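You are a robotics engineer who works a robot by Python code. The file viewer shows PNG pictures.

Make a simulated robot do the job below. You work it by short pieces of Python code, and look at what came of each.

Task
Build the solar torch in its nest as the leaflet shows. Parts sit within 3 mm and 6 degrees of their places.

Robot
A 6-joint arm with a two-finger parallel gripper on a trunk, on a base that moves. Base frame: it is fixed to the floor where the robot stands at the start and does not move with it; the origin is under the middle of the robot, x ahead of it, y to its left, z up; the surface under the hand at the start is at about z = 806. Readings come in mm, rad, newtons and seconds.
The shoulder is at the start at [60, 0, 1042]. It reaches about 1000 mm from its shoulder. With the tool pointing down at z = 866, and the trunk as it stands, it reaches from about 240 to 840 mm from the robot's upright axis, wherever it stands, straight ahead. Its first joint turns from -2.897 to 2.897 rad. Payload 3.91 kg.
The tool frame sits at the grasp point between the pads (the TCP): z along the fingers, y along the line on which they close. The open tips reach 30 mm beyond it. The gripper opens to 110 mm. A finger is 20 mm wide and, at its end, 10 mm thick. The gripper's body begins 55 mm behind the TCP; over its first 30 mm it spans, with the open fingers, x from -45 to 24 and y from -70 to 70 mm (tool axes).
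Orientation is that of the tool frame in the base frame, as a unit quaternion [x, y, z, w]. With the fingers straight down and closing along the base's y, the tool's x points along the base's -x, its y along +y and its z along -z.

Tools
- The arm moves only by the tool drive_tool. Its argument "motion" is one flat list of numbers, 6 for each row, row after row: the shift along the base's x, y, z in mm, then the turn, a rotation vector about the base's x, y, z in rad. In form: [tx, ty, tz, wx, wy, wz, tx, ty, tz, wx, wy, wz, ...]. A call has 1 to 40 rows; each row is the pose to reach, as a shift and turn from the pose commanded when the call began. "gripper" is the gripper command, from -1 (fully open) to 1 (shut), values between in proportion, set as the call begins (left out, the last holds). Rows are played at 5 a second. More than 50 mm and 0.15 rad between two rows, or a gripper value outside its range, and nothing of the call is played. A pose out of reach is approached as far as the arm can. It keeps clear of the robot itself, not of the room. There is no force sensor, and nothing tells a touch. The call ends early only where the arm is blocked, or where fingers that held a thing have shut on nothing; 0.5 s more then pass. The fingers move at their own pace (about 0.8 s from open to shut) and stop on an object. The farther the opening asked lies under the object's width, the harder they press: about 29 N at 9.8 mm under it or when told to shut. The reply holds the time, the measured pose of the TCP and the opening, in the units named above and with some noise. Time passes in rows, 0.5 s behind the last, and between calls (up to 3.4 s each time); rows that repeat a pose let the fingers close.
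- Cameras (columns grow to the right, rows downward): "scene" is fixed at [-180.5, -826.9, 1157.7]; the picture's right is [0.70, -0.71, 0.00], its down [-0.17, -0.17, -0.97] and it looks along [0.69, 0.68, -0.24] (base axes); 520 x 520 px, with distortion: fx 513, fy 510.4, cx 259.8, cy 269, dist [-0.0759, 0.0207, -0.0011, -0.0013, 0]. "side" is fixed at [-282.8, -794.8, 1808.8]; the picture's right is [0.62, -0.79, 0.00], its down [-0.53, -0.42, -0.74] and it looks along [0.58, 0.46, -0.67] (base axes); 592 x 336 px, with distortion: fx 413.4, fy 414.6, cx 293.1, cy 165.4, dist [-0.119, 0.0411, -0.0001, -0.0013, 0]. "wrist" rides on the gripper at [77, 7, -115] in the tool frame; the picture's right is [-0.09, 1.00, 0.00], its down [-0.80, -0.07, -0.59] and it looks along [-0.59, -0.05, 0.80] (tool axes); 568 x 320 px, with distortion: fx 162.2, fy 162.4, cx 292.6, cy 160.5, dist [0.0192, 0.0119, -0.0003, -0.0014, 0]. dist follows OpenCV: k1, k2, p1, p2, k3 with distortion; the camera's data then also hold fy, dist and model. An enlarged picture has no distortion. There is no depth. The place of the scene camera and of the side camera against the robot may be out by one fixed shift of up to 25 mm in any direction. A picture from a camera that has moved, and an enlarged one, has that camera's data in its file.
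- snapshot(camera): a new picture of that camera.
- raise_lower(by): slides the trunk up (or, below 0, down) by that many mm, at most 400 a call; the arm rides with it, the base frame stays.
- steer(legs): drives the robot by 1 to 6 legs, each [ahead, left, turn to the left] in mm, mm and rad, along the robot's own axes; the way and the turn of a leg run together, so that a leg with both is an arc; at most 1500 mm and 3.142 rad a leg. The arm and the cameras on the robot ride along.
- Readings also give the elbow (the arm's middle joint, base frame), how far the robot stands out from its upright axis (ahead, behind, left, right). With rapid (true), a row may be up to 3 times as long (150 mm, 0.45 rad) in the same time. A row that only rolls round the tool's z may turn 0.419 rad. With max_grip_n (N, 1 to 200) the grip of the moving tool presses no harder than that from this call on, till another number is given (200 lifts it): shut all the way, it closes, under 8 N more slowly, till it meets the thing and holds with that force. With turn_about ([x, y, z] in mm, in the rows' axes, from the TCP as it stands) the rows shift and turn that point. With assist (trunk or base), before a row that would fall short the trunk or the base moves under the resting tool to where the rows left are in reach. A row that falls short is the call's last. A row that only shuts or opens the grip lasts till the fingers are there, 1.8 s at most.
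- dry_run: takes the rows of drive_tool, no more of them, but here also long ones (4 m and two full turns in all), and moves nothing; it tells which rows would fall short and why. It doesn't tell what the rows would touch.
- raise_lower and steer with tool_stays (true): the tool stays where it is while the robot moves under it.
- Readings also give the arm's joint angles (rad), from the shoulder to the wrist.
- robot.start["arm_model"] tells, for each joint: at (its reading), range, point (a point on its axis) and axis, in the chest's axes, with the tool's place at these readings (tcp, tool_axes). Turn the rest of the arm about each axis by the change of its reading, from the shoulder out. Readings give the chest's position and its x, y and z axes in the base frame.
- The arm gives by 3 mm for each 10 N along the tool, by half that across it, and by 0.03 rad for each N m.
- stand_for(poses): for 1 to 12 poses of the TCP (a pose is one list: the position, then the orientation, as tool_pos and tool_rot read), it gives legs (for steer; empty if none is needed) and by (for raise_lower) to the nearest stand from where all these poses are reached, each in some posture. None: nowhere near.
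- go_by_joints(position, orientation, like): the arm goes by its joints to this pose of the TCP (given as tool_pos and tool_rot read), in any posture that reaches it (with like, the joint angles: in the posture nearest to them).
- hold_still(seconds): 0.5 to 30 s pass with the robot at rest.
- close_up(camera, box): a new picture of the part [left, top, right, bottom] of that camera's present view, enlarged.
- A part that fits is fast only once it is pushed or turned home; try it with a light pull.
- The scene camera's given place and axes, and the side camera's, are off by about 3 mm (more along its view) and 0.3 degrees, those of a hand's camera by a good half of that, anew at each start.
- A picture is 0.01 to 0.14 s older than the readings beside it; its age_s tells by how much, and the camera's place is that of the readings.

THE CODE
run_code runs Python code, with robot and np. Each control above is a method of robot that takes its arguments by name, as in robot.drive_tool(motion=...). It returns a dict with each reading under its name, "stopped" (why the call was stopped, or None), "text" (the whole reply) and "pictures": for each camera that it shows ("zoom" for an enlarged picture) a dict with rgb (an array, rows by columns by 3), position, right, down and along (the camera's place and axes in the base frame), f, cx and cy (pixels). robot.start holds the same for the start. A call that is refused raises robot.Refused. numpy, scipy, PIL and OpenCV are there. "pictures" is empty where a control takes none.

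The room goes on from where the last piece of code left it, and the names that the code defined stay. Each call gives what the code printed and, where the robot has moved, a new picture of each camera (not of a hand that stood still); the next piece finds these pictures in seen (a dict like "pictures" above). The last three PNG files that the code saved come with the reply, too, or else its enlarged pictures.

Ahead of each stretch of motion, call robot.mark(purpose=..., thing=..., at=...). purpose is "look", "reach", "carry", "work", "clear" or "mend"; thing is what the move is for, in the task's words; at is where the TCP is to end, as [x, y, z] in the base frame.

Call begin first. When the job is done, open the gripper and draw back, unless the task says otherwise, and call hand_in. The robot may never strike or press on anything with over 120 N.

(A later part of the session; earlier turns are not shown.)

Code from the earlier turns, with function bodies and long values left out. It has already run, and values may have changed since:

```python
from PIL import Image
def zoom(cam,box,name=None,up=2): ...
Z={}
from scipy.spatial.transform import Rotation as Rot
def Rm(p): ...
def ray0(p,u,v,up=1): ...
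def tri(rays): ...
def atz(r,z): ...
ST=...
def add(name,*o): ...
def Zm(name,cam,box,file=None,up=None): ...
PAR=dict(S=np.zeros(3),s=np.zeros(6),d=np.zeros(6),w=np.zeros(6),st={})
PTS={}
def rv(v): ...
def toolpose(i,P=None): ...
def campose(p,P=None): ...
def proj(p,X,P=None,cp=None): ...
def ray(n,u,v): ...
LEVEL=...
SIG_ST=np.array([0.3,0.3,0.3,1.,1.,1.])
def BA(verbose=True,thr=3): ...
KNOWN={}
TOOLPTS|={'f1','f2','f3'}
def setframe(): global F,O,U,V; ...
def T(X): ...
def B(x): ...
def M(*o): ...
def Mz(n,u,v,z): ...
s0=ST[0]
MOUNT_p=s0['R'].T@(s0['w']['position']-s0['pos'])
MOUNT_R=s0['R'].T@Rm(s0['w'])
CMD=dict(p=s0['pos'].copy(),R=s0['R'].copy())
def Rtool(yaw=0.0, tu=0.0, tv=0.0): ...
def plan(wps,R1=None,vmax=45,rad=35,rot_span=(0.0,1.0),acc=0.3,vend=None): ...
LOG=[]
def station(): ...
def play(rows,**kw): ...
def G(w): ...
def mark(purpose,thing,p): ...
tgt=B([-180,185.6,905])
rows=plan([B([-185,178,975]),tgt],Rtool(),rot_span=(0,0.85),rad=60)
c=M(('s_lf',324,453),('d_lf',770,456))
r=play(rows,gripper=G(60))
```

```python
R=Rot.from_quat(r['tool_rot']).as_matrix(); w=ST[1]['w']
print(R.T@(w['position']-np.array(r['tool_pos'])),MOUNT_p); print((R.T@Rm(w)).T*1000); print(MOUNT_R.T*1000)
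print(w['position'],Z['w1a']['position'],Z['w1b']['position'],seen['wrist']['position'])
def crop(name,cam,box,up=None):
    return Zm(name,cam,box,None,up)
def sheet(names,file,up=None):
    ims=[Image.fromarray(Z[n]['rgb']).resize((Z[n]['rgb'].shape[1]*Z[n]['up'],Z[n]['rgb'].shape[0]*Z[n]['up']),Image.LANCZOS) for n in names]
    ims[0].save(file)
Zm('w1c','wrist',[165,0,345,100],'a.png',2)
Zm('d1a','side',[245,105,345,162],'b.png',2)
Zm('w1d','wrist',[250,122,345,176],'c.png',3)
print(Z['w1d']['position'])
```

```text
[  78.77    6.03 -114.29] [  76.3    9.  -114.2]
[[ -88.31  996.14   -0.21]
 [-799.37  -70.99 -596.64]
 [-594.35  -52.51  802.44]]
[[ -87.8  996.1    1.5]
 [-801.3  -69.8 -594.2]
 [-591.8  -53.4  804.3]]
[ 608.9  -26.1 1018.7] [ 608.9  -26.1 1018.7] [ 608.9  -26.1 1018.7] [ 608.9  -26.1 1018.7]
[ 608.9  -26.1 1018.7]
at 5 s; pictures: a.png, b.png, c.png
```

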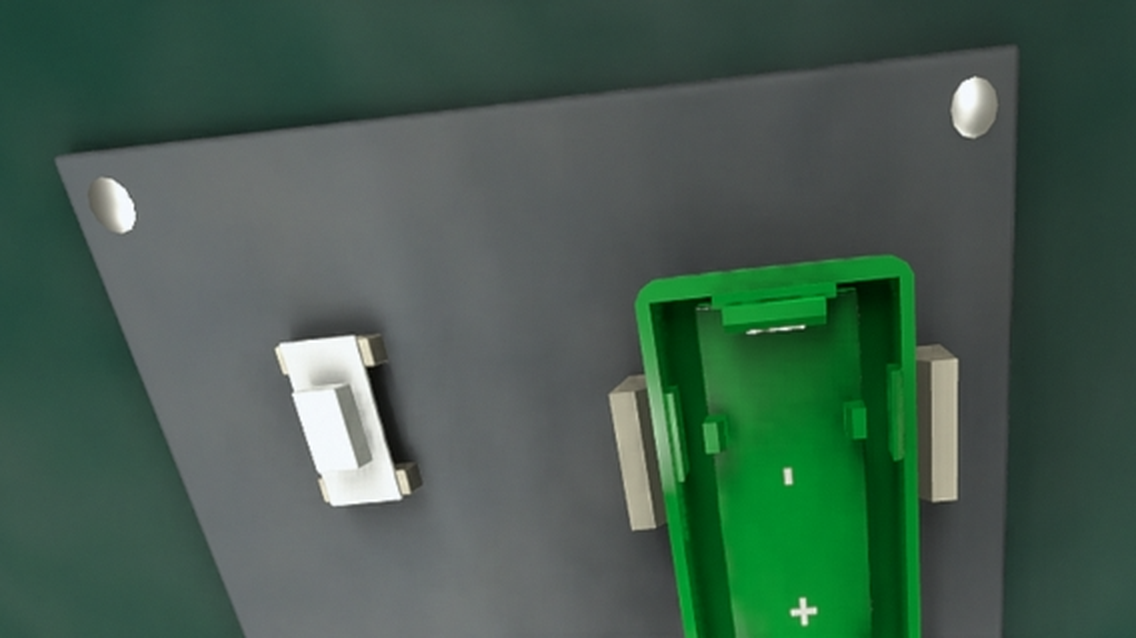

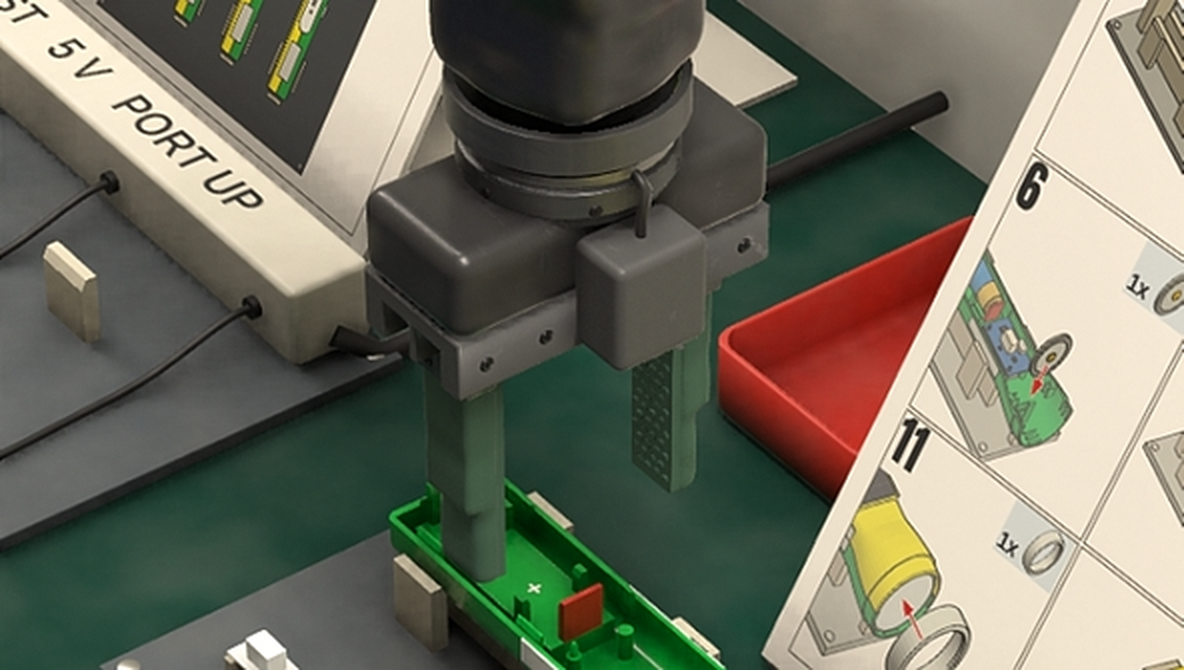

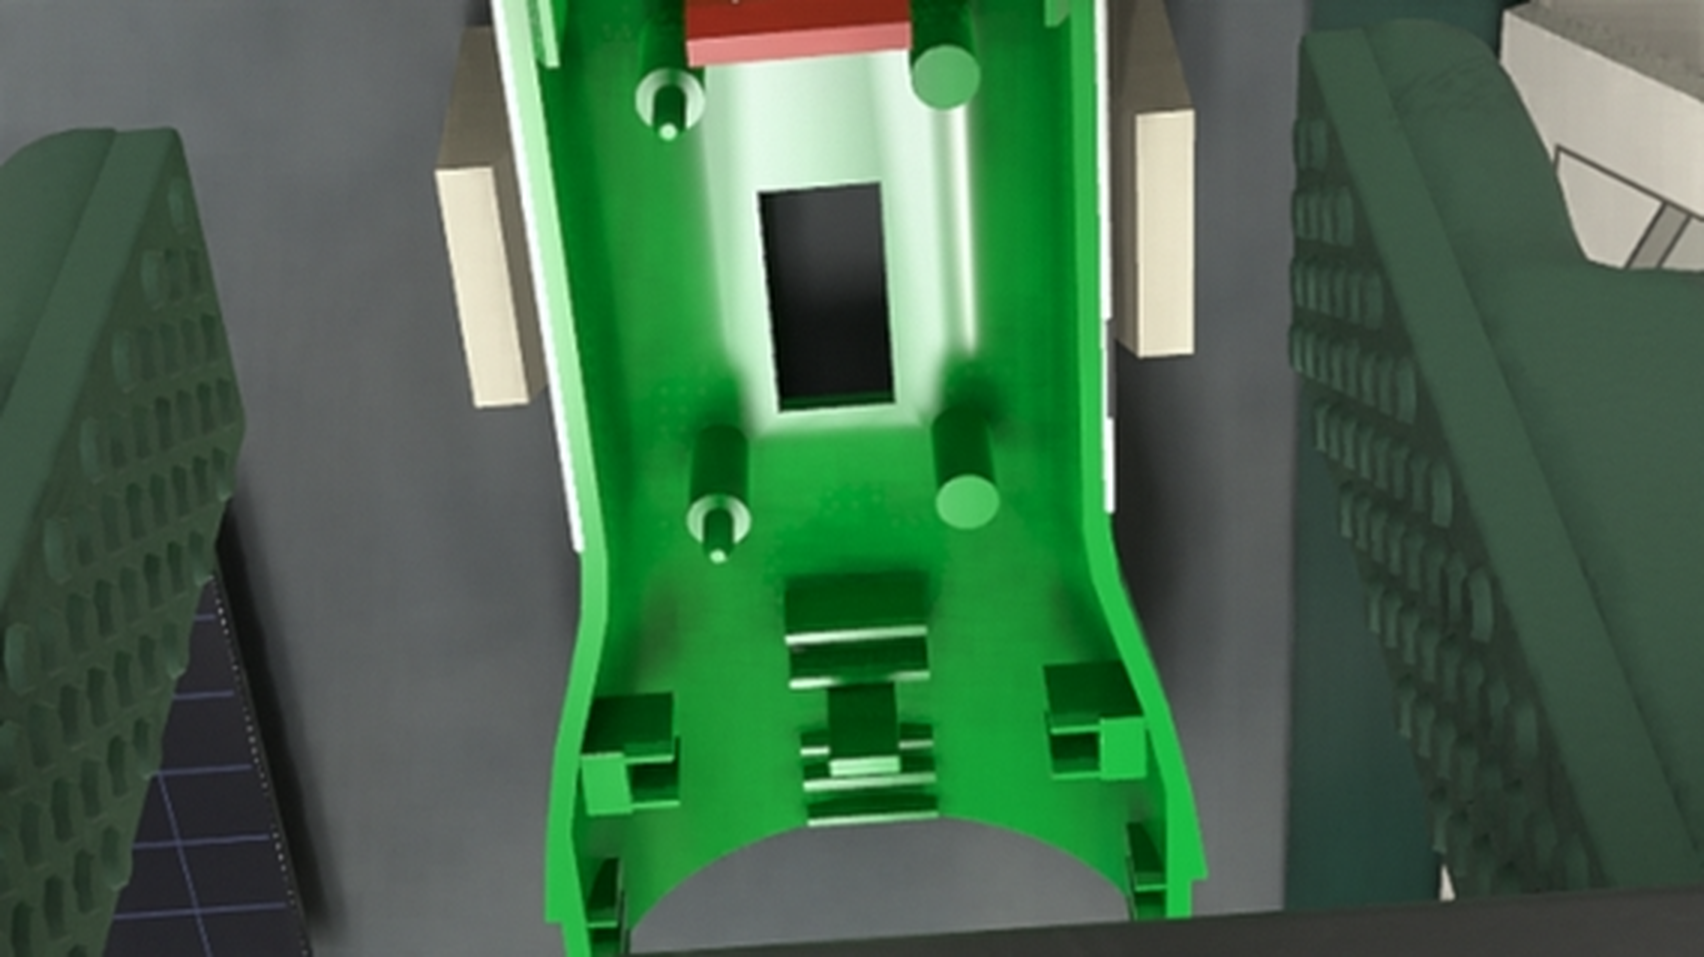

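```python
MOUNT_p=np.array([77.,7,-115])
ST[1]['pos']=np.array(r['tool_pos']); ST[1]['R']=Rot.from_quat(r['tool_rot']).as_matrix()
def station():
    r=LOG[-1]
    ST.append(dict(pos=np.array(r['tool_pos']),R=Rot.from_quat(r['tool_rot']).as_matrix(),cmd=(CMD['p'].copy(),CMD['R'].copy())))
    print('station',len(ST)-1)
MOUNT_R=Rot.from_matrix(MOUNT_R).as_matrix()
def campose(p,P=None):
    P=P or PAR
    c=p['cam']
    if c!='w':
        return p['position']+P['S']+P[c][:3], rv(P[c][3:]*1e-3)@Rm(p)
    t,R=toolpose(p['st'],P)
    return t+R@(MOUNT_p+P['w'][:3]), R@rv(P['w'][3:]*1e-3)@MOUNT_R
SIG_ST[:]=[.6,.6,.6,2,2,2]
add('T1',('w1c',112,205));add('T2',('w1c',974,107));add('A',('w1b',823,796),('w1a',17,863));add('D',('w1b',1086,778),('w1a',282,845));add('pan1',('w1a',447,604))
add('sh_plus',('w1a',838,327),('w1c',804,611),('d_shell',802,264),('w0a',1035,645))
add('sh_minus',('w1a',821,181),('w1c',788,476),('d_shell',738,210),('s_shell',471,319),('w0a',1112,655))
add('sh_post1',('w1d',945,76),('s_shell',669,376),('d_shell',938,327));add('sh_post2',('w1d',968,501),('s_shell',775,427),('d_shell',1049,423))
add('sh_pin1',('w1d',668,131),('s_shell',582,365),('d_shell',861,347));add('sh_pin2',('w1d',718,555),('s_shell',685,417),('d_shell',971,442))
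add('sh_h1',('w1d',758,192),('d_shell',925,430));add('sh_h2',('w1d',880,182),('d_shell',962,409));add('sh_h3',('w1d',894,403),('d_shell',1018,461));add('sh_h4',('w1d',779,412))
LEVEL+=[['sh_h1','sh_h2','sh_h3','sh_h4'],['ho1','ho2','ho3','ho4']]
add('ho3',('w1d',436,171),('s_shell',511,416),('d_shell',805,413));add('ho4',('w1d',475,408),('s_shell',569,449),('d_shell',866,470))
add('ho1',('w1c',610,394),('s_shell',315,314),('d_shell',590,219));add('ho2',('w1c',633,531),('s_shell',363,343),('d_shell',644,272))
add('h1',('s1a',284,421),('d1a',487,364));add('h2',('s1a',360,413),('d1a',546,337));add('h3',('s1a',608,386),('d1a',744,245))
add('f1b',('s1a',478,738),('d1a',633,461),('w1d',1302,33));add('f2b',('s1a',519,754),('d1a',671,492));add('f4b',('w1d',245,425),('s1a',307,785),('d1a',506,572))
TOOLPTS|={'h1','h2','h3','f1b','f2b','f4b'}
sg=np.array([.7,.7,.4])
KNOWN.update(f1b=(np.array([10,30.1,30.]),sg),f2b=(np.array([-10,30.1,30.]),sg),f4b=(np.array([-10,-30.1,30.]),sg))
for i in range(4): BA(False)
BA(); setframe()
for k in PTS:
    if k in TOOLPTS: print(k,PTS[k],end='; ')
print()
for k in PTS:
    if k not in TOOLPTS and k[0]!='c': print(k,T(PTS[k]),end='; ')
def show_tool(i=None):
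    i=len(ST)-1 if i is None else i
    t,R=toolpose(i); c=ST[i]['cmd']
    print('\ntool',T(t),'minus cmd',(t-c[0])@F,'rot vs bench mrad',Rot.from_matrix(R@Rtool().T).as_rotvec()@F*1e3)
show_tool()
```

```text
big sh_h1 d_shell [-2.87 -1.06]
  big sh_h2 d_shell [-3.08  0.86]
rms px 0.6805450386591358
{'S': array([-8.55,  3.29,  0.05]), 's': array([-2.31, -1.17,  1.  , -5.61,  0.27,  4.09]), 'd': array([ 1.86,  1.33, -1.  ,  0.88,  0.69,  0.27]), 'w': array([-0.5 ,  0.58, -0.99, -1.13, -1.9 , -0.11])}
{0: array([ 0.37,  0.13, -0.55, -0.04,  0.35, -0.5 ]), 1: array([-0.35, -0.14,  0.55, -1.18,  0.3 ,  1.2 ])}
O [ 357.57 -229.17    0.  ] ang -15.050806453553594
g1 [ 23.1   45.99 -64.09]; g2 [ 23.11  25.22 -64.06]; g3 [ 23.09 -25.25 -64.13]; g4 [ 23.1  -45.99 -64.1 ]; f1 [ 9.55 56.31 30.09]; f2 [-9.95 55.78 30.23]; f3 [  9.41 -55.78  29.96]; h1 [-22.97 -45.57 -63.78]; h2 [-23.16 -24.98 -63.82]; h3 [-23.19  45.92 -64.07]; f1b [ 9.58 30.84 30.15]; f2b [-9.74 30.67 29.88]; f4b [ -9.59 -30.81  29.75]; 
A [-82.83 -34.93 805.96]; B [ 82.83 -34.81 805.92]; C [ 82.95  34.9  805.92]; D [-82.95  34.84 805.93]; T1 [-272.15   79.89  806.14]; T2 [-272.24  219.72  806.14]; T3 [312.82 219.29 806.16]; T4 [312.71  79.76 806.13]; es1 [-76.41 -13.59 850.64]; es2 [-76.12  14.56 850.61]; es3 [-68.46  14.65 850.62]; es4 [-68.42 -13.78 850.62]; r1 [ 52.91 -12.36 828.86]; r2 [ 52.87  -6.08 828.88]; r3 [ 52.97   6.46 828.88]; r4 [ 52.96  12.86 828.87]; r5 [-61.61   6.62 828.92]; r6 [-61.57  12.88 828.91]; b1 [ 82.81  -8.05 817.99]; b2 [ 82.52   8.   817.95]; b3 [ 88.03   7.91 817.97]; b4 [ 88.07  -7.77 817.91]; p1a [-51.98 -26.83 840.64]; p1b [-31.45 -27.18 840.67]; p2a [ 22.89 -27.06 840.61]; p2b [ 43.24 -27.13 840.62]; p3a [-51.91  27.64 840.62]; p3b [-31.92  27.68 840.65]; p4a [ 22.98  27.5  840.63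]; p4b [ 43.25  27.33 840.65]; pan1 [-152.14  101.54  815.79]; pan2 [-152.15  131.84  816.42]; pan3 [-69.21 132.34 816.65]; pan4 [-69.88 101.71 816.46]; pcb1 [-54.38 154.5  806.94]; pcb2 [-55.41 181.23 806.99]; pcb3 [-11.57 182.72 806.99]; pcb4 [-10.74 156.25 806.98]; pcbh1 [-50.7  158.52 807.01]; pcbh2 [-14.82 159.38 807.06]; ypad1 [ 47.92 187.22 822.41]; ypad2 [107.75 189.2  822.52]; k1 [249.99 175.6  815.52]; k2 [249.93 198.04 815.36]; k3 [255.66 197.82 815.51]; k4 [255.83 175.3  815.65]; lf [-150.59  376.24 1038.01]; sh_plus [-204.96  187.27  829.55]; sh_minus [-226.85  186.55  829.6 ]; sh_post1 [-170.8   196.59  831.65]; sh_post2 [-134.75  196.66  831.55]; sh_pin1 [-170.68  177.03  836.7 ]; sh_pin2 [-134.84  177.08  836.67]; sh_h1 [-157.44  182.21  821.06]; sh_h2 [-157.53  191.61  821.11]; sh_h3 [-137.87  191.48  821.14]; sh_h4 [-137.79  182.15  821.1 ]; ho3 [-166.22  159.46  830.8 ]; ho4 [-145.97  159.34  830.68]; ho1 [-241.19  159.63  830.77]; ho2 [-221.01  159.18  830.7 ]; 
tool [-182.23  183.86  905.05] minus cmd [-0.43 -0.86  0.05] rot vs bench mrad [ 1.6  -2.43  1.68]
at 5 s; pictures: none, as the robot has not moved
```

```python
for k in ['f1','f2','f3','f1b','f2b','f4b']:
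    v=KNOWN[k][0]; v[1]+=0.7*np.sign(v[1])
tgt=B([-179.2,187.5,853.5])
mark('reach','green lower shell',tgt)
r=play(plan([B([-179.2,187.5,880]),tgt],Rtool(),vmax=30,rad=15))
station()
Zm('w2a','wrist',[140,0,400,190],'a.png',3)
Zm('s2a','scene',[235,235,325,325],'b.png')
Zm('d2a','side',[245,125,345,182],'c.png',2)
```

```text
5 rows t 6.1 T [-179.42  186.74  855.3 ] read-cmd [-0.22 -0.76  1.8 ] rot [ 1.59 -1.22  0.48] open 60.2
station 2
at 6 s; pictures: scene, wrist, side, a.png, b.png, c.png
```

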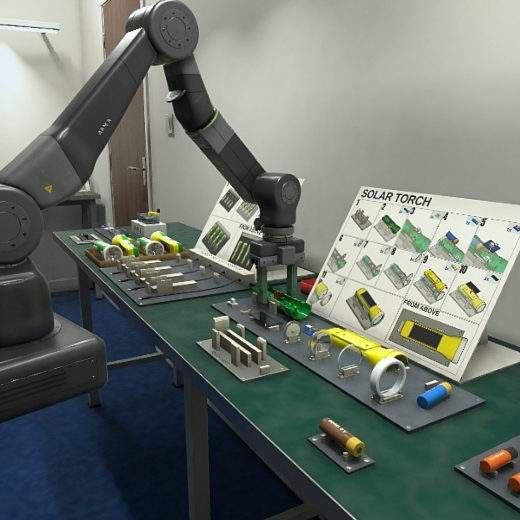

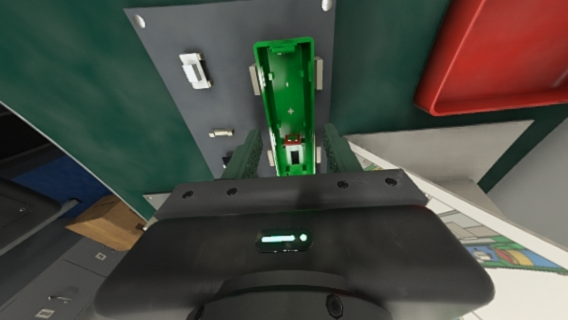

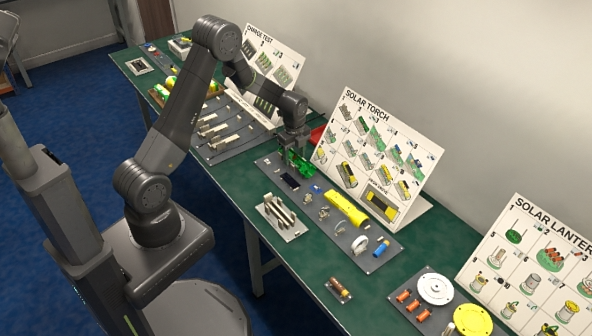

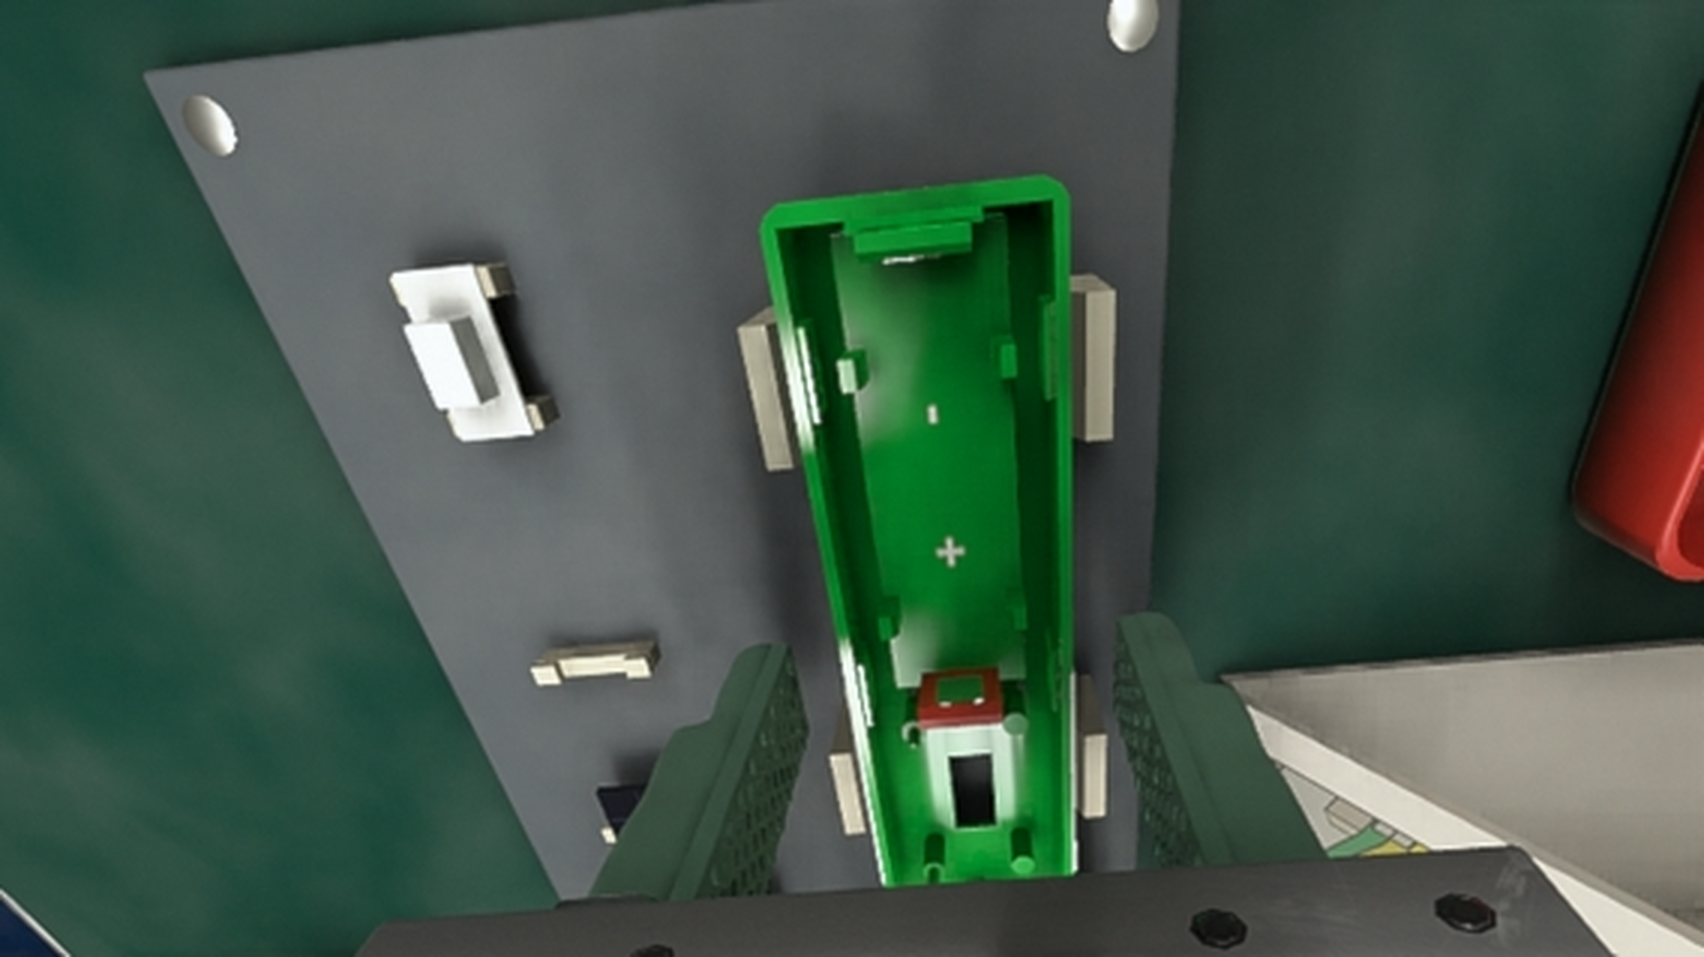

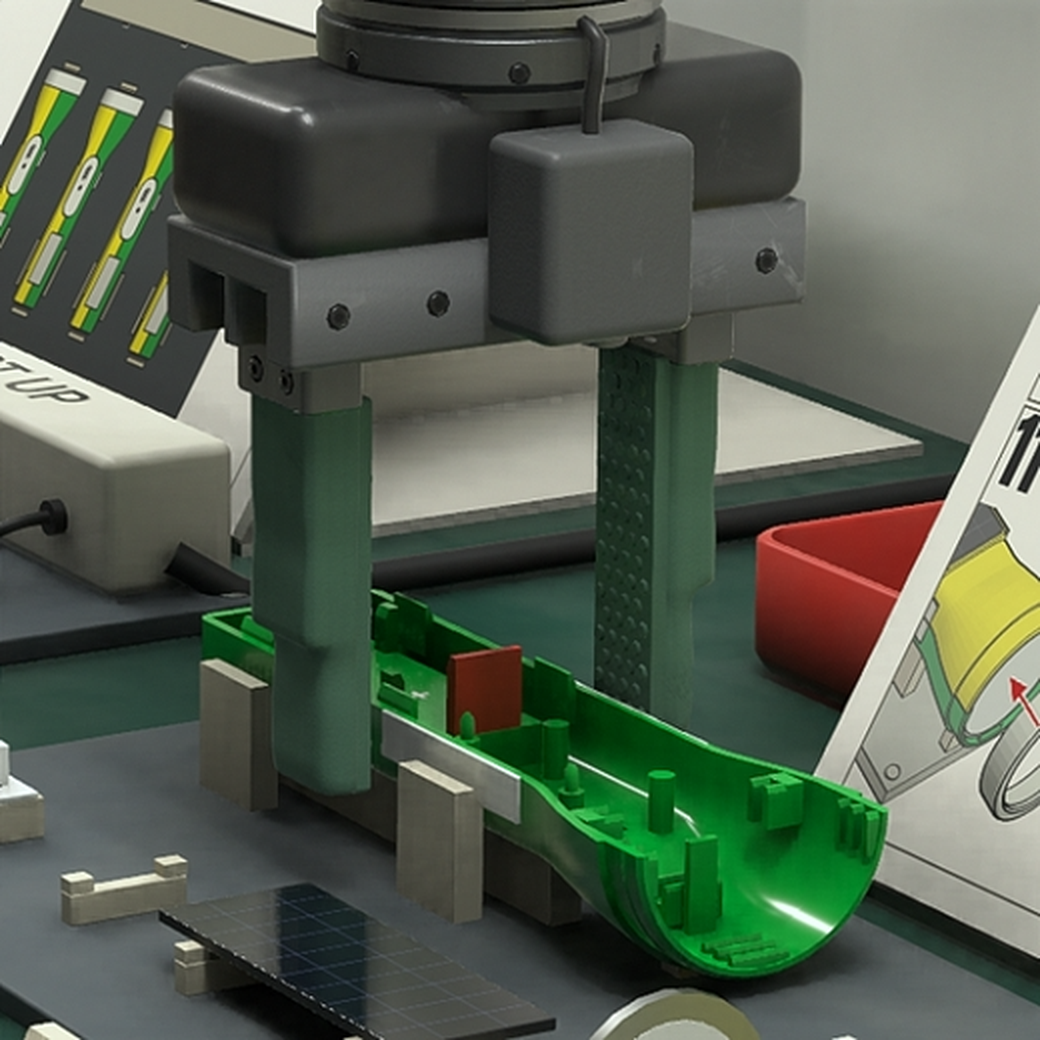

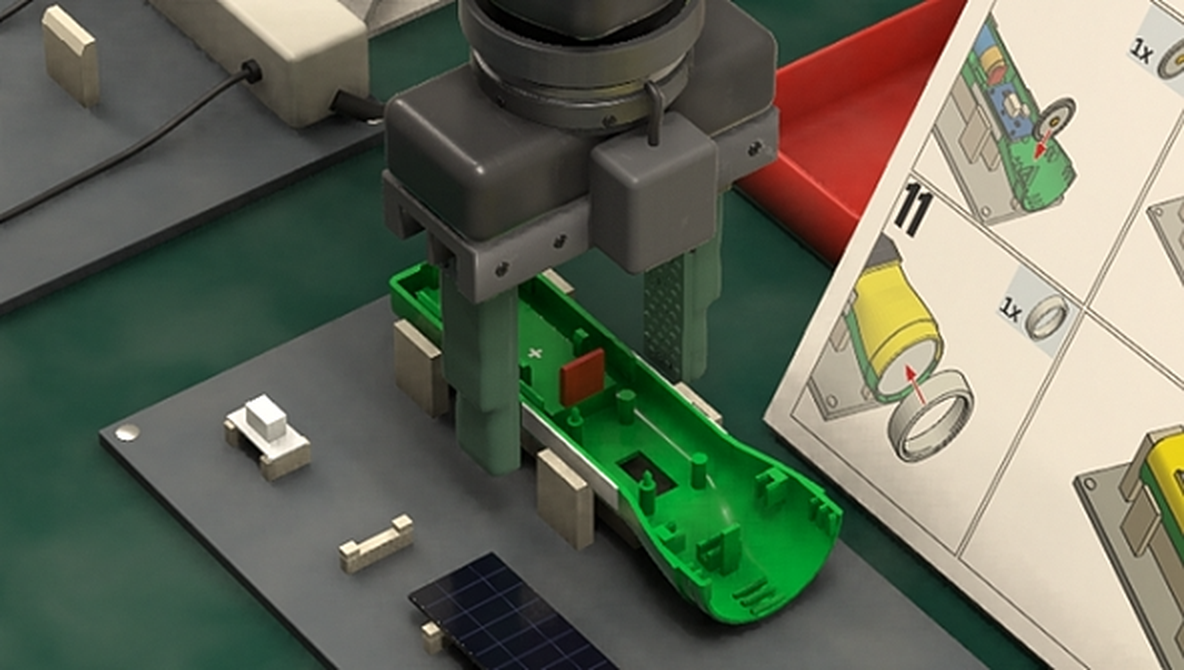

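```python
for k,uv in dict(T1=(210,125),T2=(1133,18),sh_plus=(950,551),sh_minus=(933,414),sh_post1=(1015,723),sh_post2=(1023,863),sh_h1=(948,756),sh_h2=(991,752),sh_h3=(996,824),sh_h4=(955,828),ho1=(738,327),ho2=(769,471),ho3=(830,754),ho4=(846,835),pan1=(597,787)).items(): add(k,('w2a',*uv))
add('h1',('s2a',339,317),('d2a',502,269));add('h2',('s2a',438,304),('d2a',560,241));add('h3',('s2a',767,260),('d2a',755,148))
add('sw1',('w2a',403,324),('d_shell',368,340),('s_shell',63,386),('w1c',292,392));add('sw2',('d_shell',395,326),('s_shell',96,382),('w2a',445,320))
add('sw3',('w2a',481,403),('d_shell',428,356),('s_shell',124,399));add('sw4',('w2a',438,409),('d_shell',401,372),('s_shell',91,405),('w1c',318,473))
for i in range(4): BA(False)
BA()
def show(*pre):
    for k in PTS:
        if k not in TOOLPTS and any(k.startswith(p) for p in pre): print(k,T(PTS[k]),end='; ')
    print()
setframe(); show('A','B','C','D','T','sh','sw','ho','p1','p2','p3','p4','es'); show_tool()
print('rim tail',Mz('w2a',790,201,835.8),Mz('w2a',1035,175,835.8),'sides',Mz('w2a',761,235,835.8),Mz('w2a',1071,215,835.8))
```

```text
big sh_h2 d_shell [-3.16  0.98]
rms px 0.6787311066903768
{'S': array([-9.19,  2.42,  0.18]), 's': array([-2.06, -1.27,  0.67, -5.47, -0.15,  4.33]), 'd': array([ 1.61,  1.39, -0.66,  0.89,  0.19,  0.39]), 'w': array([-0.38,  0.53, -1.02, -1.64, -2.99, -0.5 ])}
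{0: array([ 0.39,  0.31, -0.34, -0.3 ,  0.73, -0.74]), 1: array([ 0.06, -0.  ,  0.35, -0.46,  0.2 ,  0.65]), 2: array([-0.45, -0.31, -0.01, -1.75, -0.08,  0.96])}
O [ 357.82 -229.26    0.  ] ang -15.045132235134504
A [-82.93 -34.97 805.65]; B [ 82.94 -34.86 805.61]; C [ 83.02  34.95 805.61]; D [-83.04  34.88 805.62]; T1 [-272.39   80.02  805.85]; T2 [-272.39  220.07  805.84]; T3 [313.14 219.57 805.86]; T4 [313.09  79.84 805.83]; es1 [-76.46 -13.66 850.42]; es2 [-76.18  14.54 850.4 ]; es3 [-68.51  14.63 850.4 ]; es4 [-68.46 -13.84 850.41]; p1a [-52.02 -26.9  840.4 ]; p1b [-31.46 -27.24 840.42]; p2a [ 22.95 -27.13 840.36]; p2b [ 43.33 -27.2  840.37]; p3a [-51.98  27.65 840.37]; p3b [-31.96  27.69 840.41]; p4a [ 23.01  27.5  840.38]; p4b [ 43.31  27.34 840.41]; sh_plus [-205.14  187.45  829.44]; sh_minus [-227.05  186.75  829.47]; sh_post1 [-170.98  196.79  831.5 ]; sh_post2 [-134.91  196.85  831.38]; sh_pin1 [-170.87  177.2   836.55]; sh_pin2 [-135.    177.25  836.5 ]; sh_h1 [-157.6   182.4   820.87]; sh_h2 [-157.7   191.79  820.92]; sh_h3 [-138.03  191.65  820.95]; sh_h4 [-137.93  182.31  820.91]; ho3 [-166.42  159.64  830.64]; ho4 [-146.11  159.5   830.53]; ho1 [-241.42  159.75  830.62]; ho2 [-221.16  159.48  830.54]; sw1 [-245.42  106.64  822.97]; sw2 [-245.41  113.43  822.96]; sw3 [-233.64  113.7   822.74]; sw4 [-233.31  106.44  822.71]; 

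tool [-179.01  186.14  855.29] minus cmd [ 0.2  -1.1   1.79] rot vs bench mrad [ 2.11 -2.89  1.34]
rim tail [-255.54  171.22  835.8 ] [-255.51  203.24  835.8 ] sides [-252.25  166.61  835.8 ] [-250.88  207.83  835.8 ]
at 6 s; pictures: none, as the robot has not moved
```

```python
def d(du=0,dv=0,dz=0): return F@np.array([du,dv,dz],float)
def row(du=0,dv=0,dz=0,w=(0,0,0)): return np.r_[d(du,dv,dz),F@np.array(w,float)]
r=play([row(0,0.9,0)]*3,gripper=G(30))
assert 36<r['opening']<45
p0=CMD['p'].copy(); grip_shell=T(p0)
tgt=p0+d(190.0,-186.9,9.8+27)
mark('carry','green lower shell',p0+d(189.6,-186.9,9.8))
r=play(plan([p0+d(0,0,70),tgt+d(0,0,35),tgt],rad=[35,30]))
station()
Zm('w3a','wrist',[170,0,400,190],'a.png',3)
Zm('s3a','scene',[180,225,320,385],'b.png')
Zm('d3a','side',[215,155,345,247],'c.png',3)
```

```text
3 rows t 7.2 T [-180.35  188.    853.6 ] read-cmd [-1.14 -0.14  0.1 ] rot [0.   0.   0.48] open 39.7
11 rows t 9.8 T [  9.64   0.08 890.7 ] read-cmd [-1.15 -1.17  0.4 ] rot [0.   0.   0.48] open 39.7
station 3
at 10 s; pictures: scene, wrist, side, a.png, b.png, c.png
```

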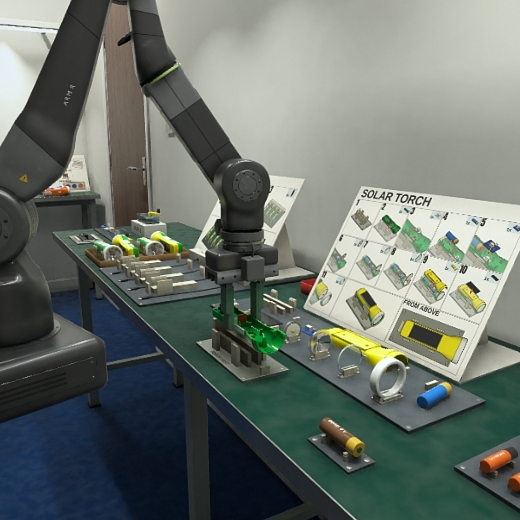

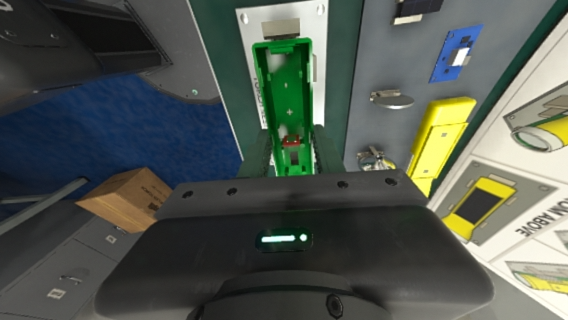

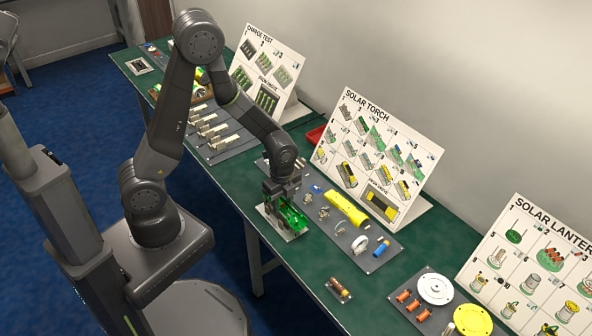

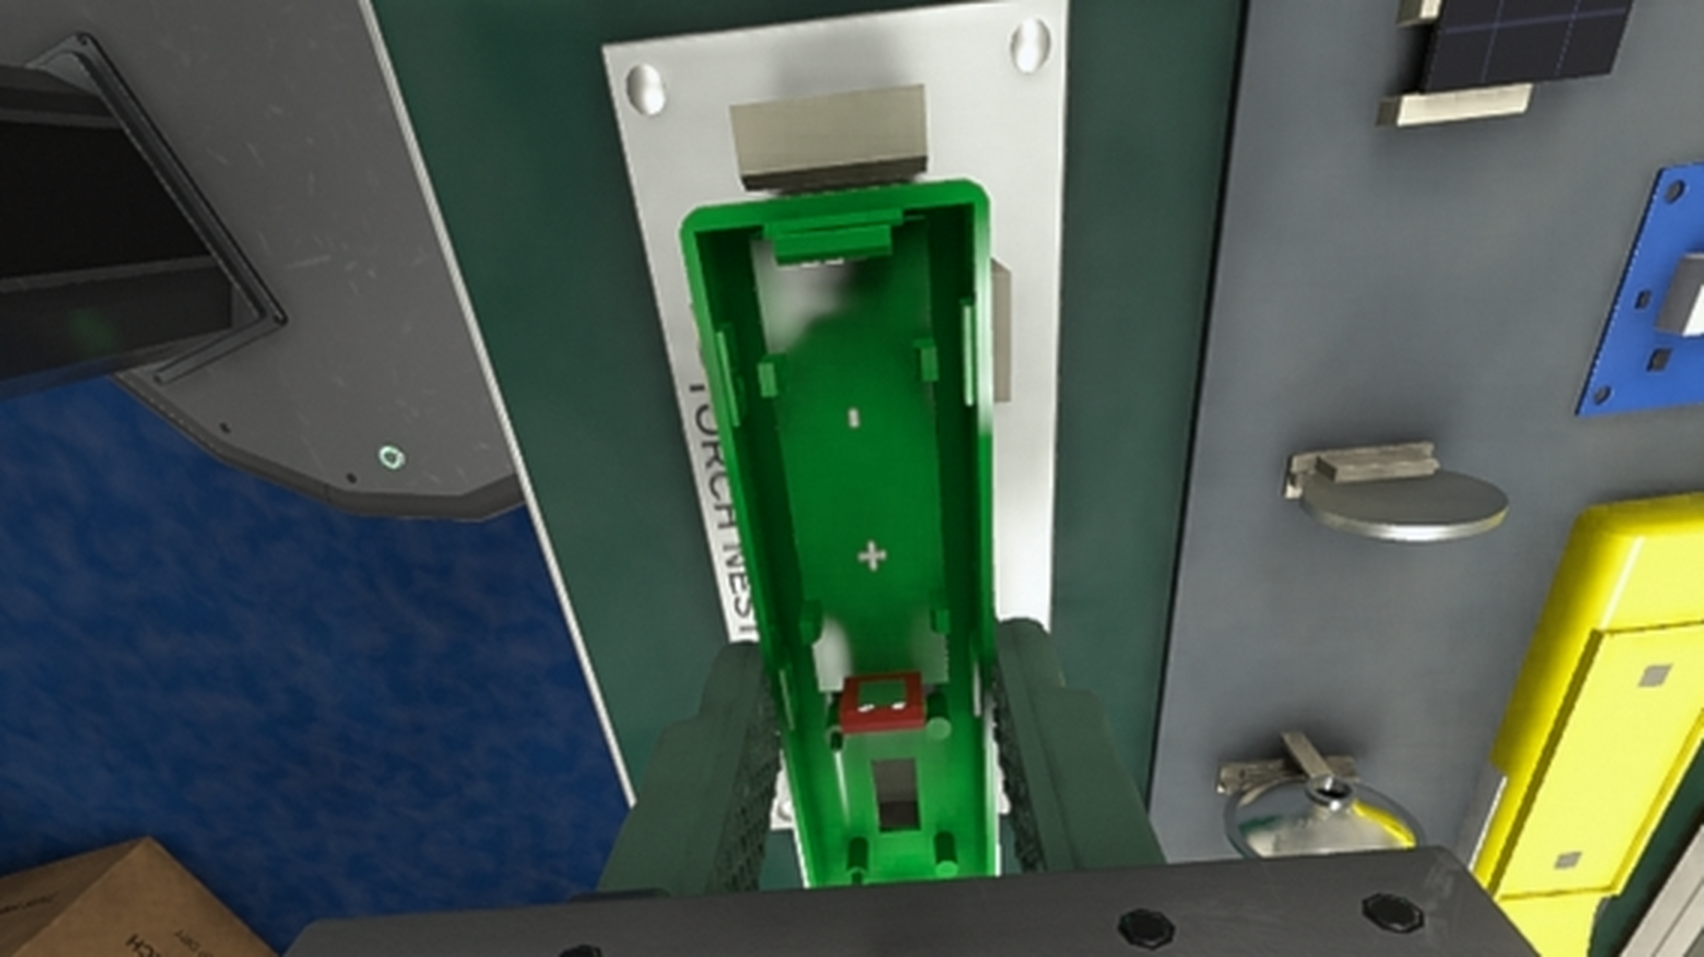

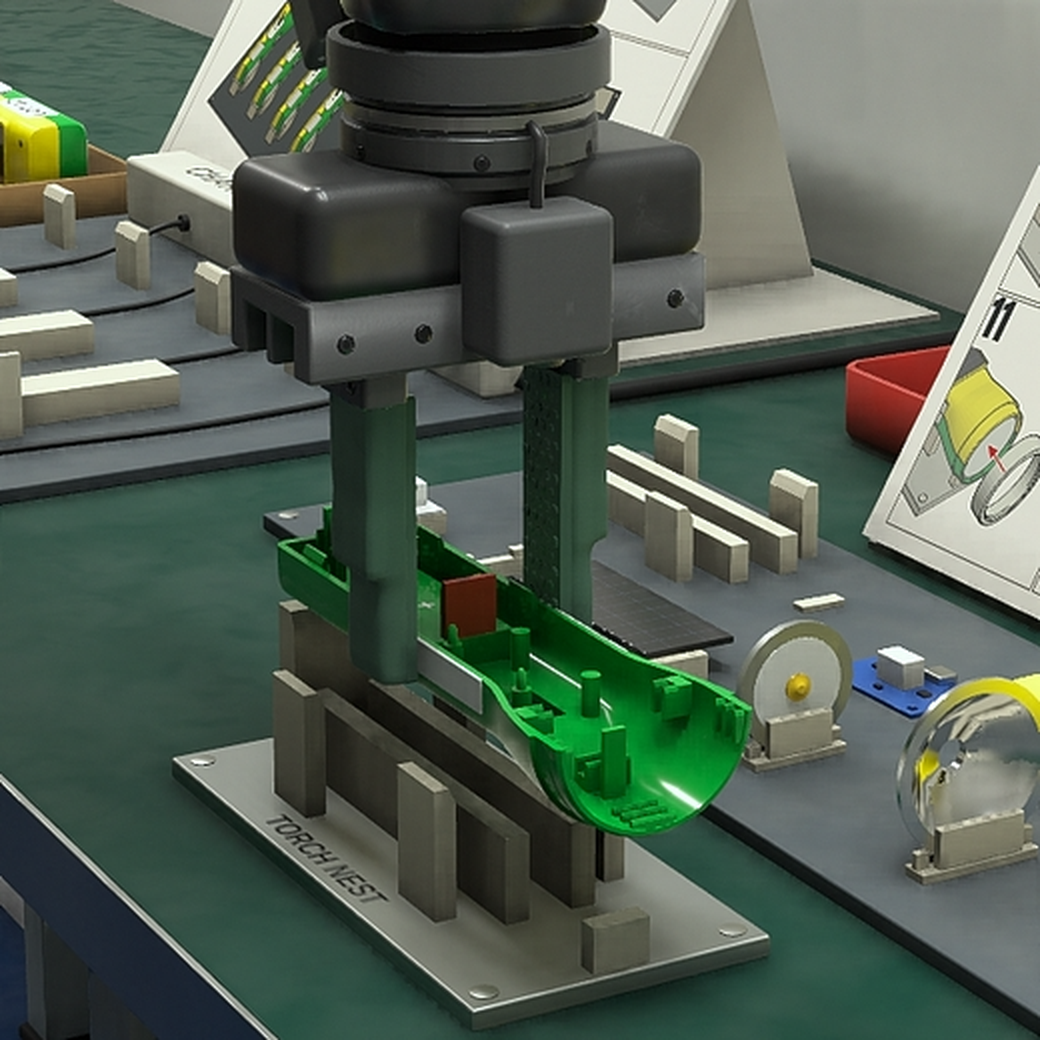

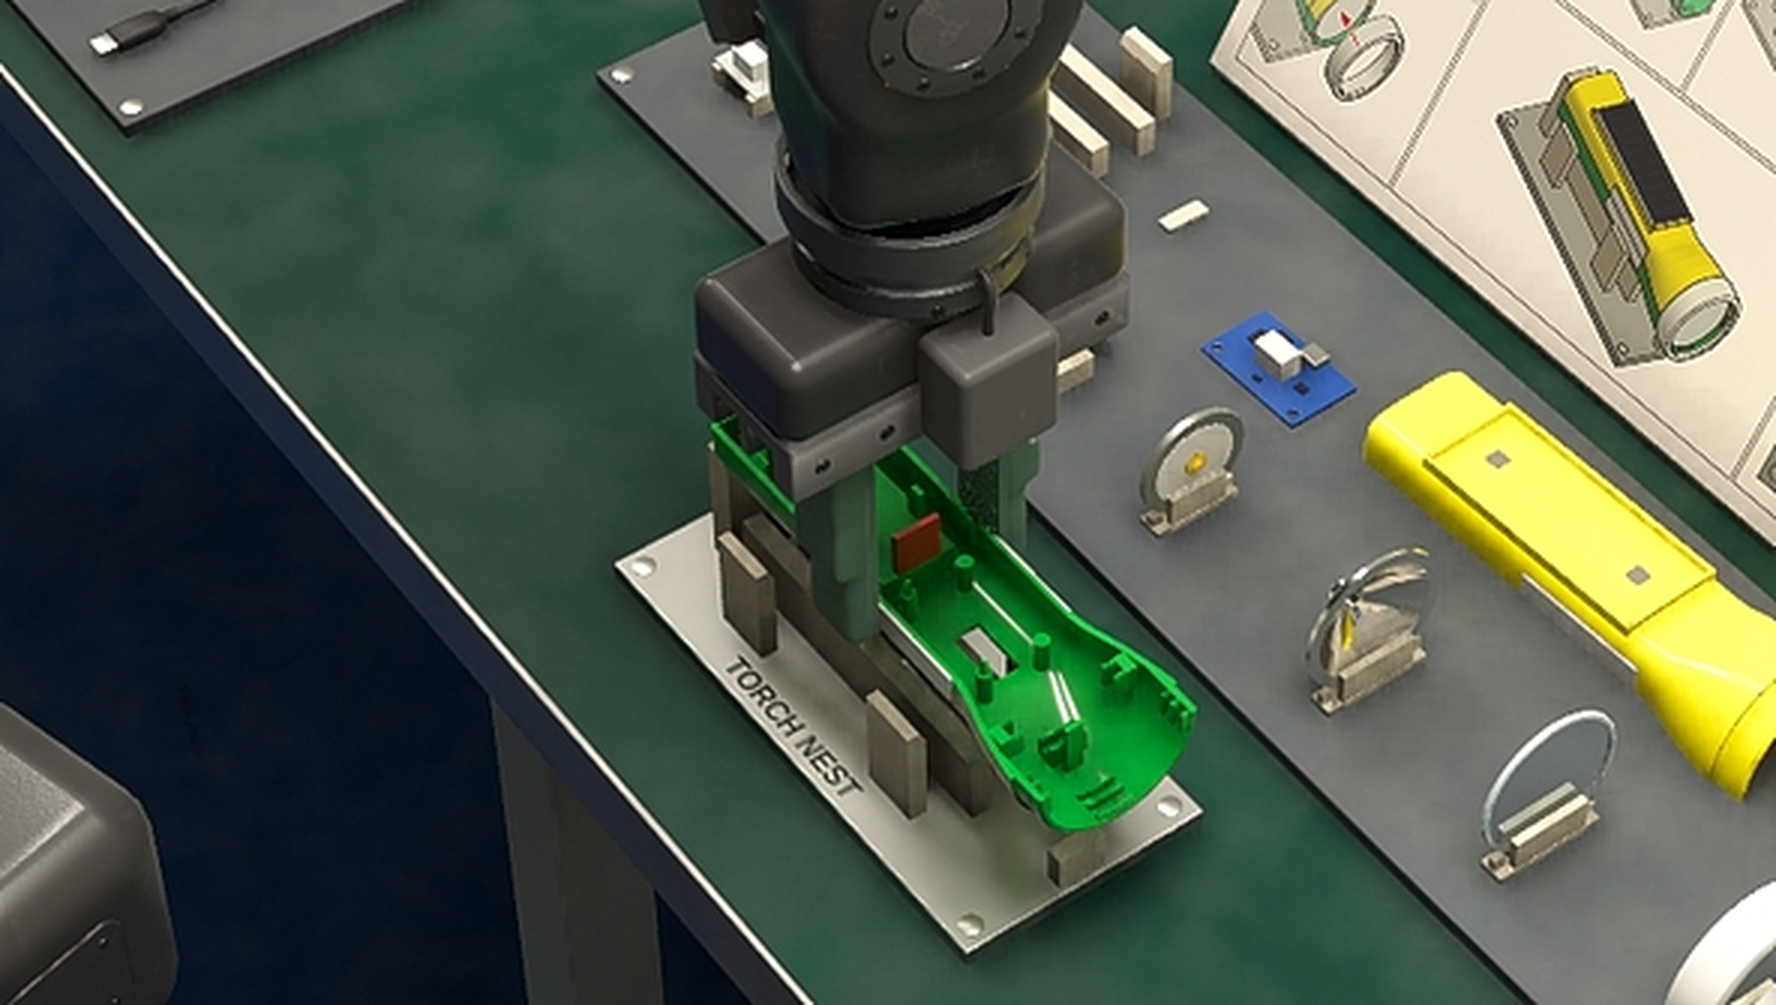

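```python
def addm(pic,**kw):
    for k,uv in kw.items(): add(k,(pic,*uv))
addm('w3a',A=(646,89),D=(1030,44),es1=(729,105),es2=(924,84),es3=(927,156),es4=(742,176),pan3=(1612,73),pan4=(1421,91),pcb1=(1661,167),pcb4=(1580,415),pcbh1=(1675,190),pcbh2=(1602,395),ypad1=(1656,675),ypad2=(1568,859))
addm('s3a',h1=(347,344),h2=(423,333),h3=(676,298)); addm('d3a',h1=(823,466),h2=(887,432),h3=(1102,317))
add('x_plus',('w3a',872,555),('s3a',427,606)); add('x_post1',('w3a',938,727),('s3a',520,631),('d3a',964,561)); add('x_post2',('w3a',947,867),('s3a',591,675),('d3a',1041,640))
for i in range(3): BA(False)
BA(); setframe(); show('A','B','C','D','x_','sh_p','p1','p2','p3','p4','es','r1','r6'); show_tool()
zr=PTS['x_post1'][2]+4.3
print('rim tail',Mz('w3a',710,205,zr),Mz('w3a',955,179,zr),'sides',Mz('w3a',681,238,zr),Mz('w3a',991,218,zr))
print('es face',M(('w3a',746,191),('s_nest',222,238),('d_nest',541,188)),M(('w3a',926,172),('s_nest',376,209),('d_nest',668,121)))
print('post inner',M(('s_nest',512,322),('d_nest',811,248)),M(('s_nest',273,371),('d_nest',617,361)))
```

```text
big sh_h2 d_shell [-3.12  0.99]
rms px 0.6989797565804601
{'S': array([-9.09,  4.11, -0.75]), 's': array([-2.1 , -1.16,  1.13, -5.49, -0.37,  3.46]), 'd': array([ 1.64,  1.36, -1.16,  1.02, -0.08, -0.37]), 'w': array([-0.49,  0.59, -0.81, -1.44, -3.27,  0.41])}
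{0: array([ 0.46,  0.42, -0.61, -0.05,  0.78, -0.65]), 1: array([-0.04,  0.3 ,  0.35, -0.03, -0.21,  0.75]), 2: array([-0.53, -0.  ,  0.04, -1.38, -0.19,  0.94]), 3: array([ 0.11, -0.85,  0.17, -0.9 ,  0.72, -1.74])}
O [ 357.89 -228.64    0.  ] ang -15.104691798367266
A [-82.87 -34.92 805.68]; B [ 82.86 -34.84 805.65]; C [ 82.91  34.91 805.64]; D [-82.9   34.86 805.66]; es1 [-76.27 -13.78 850.52]; es2 [-76.04  14.28 850.5 ]; es3 [-68.03  14.23 850.54]; es4 [-68.17 -13.79 850.5 ]; r1 [ 52.9  -12.38 828.57]; r6 [-61.61  12.84 828.62]; p1a [-51.91 -26.93 840.42]; p1b [-31.38 -27.27 840.45]; p2a [ 22.98 -27.15 840.38]; p2b [ 43.33 -27.22 840.39]; p3a [-51.89  27.56 840.39]; p3b [-31.9   27.6  840.43]; p4a [ 23.01  27.42 840.4 ]; p4b [ 43.29  27.26 840.43]; sh_plus [-204.94  187.16  829.51]; sh_post1 [-170.83  196.49  831.57]; sh_post2 [-134.8   196.56  831.43]; sh_pin1 [-170.71  176.93  836.61]; sh_pin2 [-134.88  176.99  836.55]; x_plus [-14.75   0.82 866.02]; x_post1 [ 19.08  10.14 868.22]; x_post2 [ 55.02  10.22 867.97]; 

tool [ 11.05   0.52 890.87] minus cmd [-0.36 -0.84  0.57] rot vs bench mrad [-0.46 -1.05 -0.32]
rim tail [-65.14 -15.19 872.52] [-65.03  16.65 872.52] sides [-61.98 -19.78 872.52] [-60.52  21.18 872.52]
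es face (array([-66.19, -13.84, 846.27]), [0.11, 0.12, 0.2]) (array([-66.02,  14.09, 846.49]), [0.22, 0.17, 0.15])
post inner (array([-32.26,  21.98, 836.31]), [0.09, 0.09]) (array([-30.17, -22.01, 836.93]), [0.05, 0.05])
at 10 s; pictures: none, as the robot has not moved
```

```python
tgt=CMD['p']+d(-0.6,-0.3,-28.0)
mark('carry','green lower shell',tgt)
r=play(plan([tgt],vmax=15))
station()
Zm('w4a','wrist',[170,0,400,190],'a.png',3)
Zm('s4a','scene',[195,295,295,395],'b.png')
Zm('d4a','side',[235,186,335,243],'c.png',3)
```

```text
5 rows t 10.9 T [ 11.14   1.57 863.9 ] read-cmd [0.32 0.51 1.6 ] rot [0.   0.   0.48] open 39.7
station 4
at 11 s; pictures: scene, wrist, side, a.png, b.png, c.png
```

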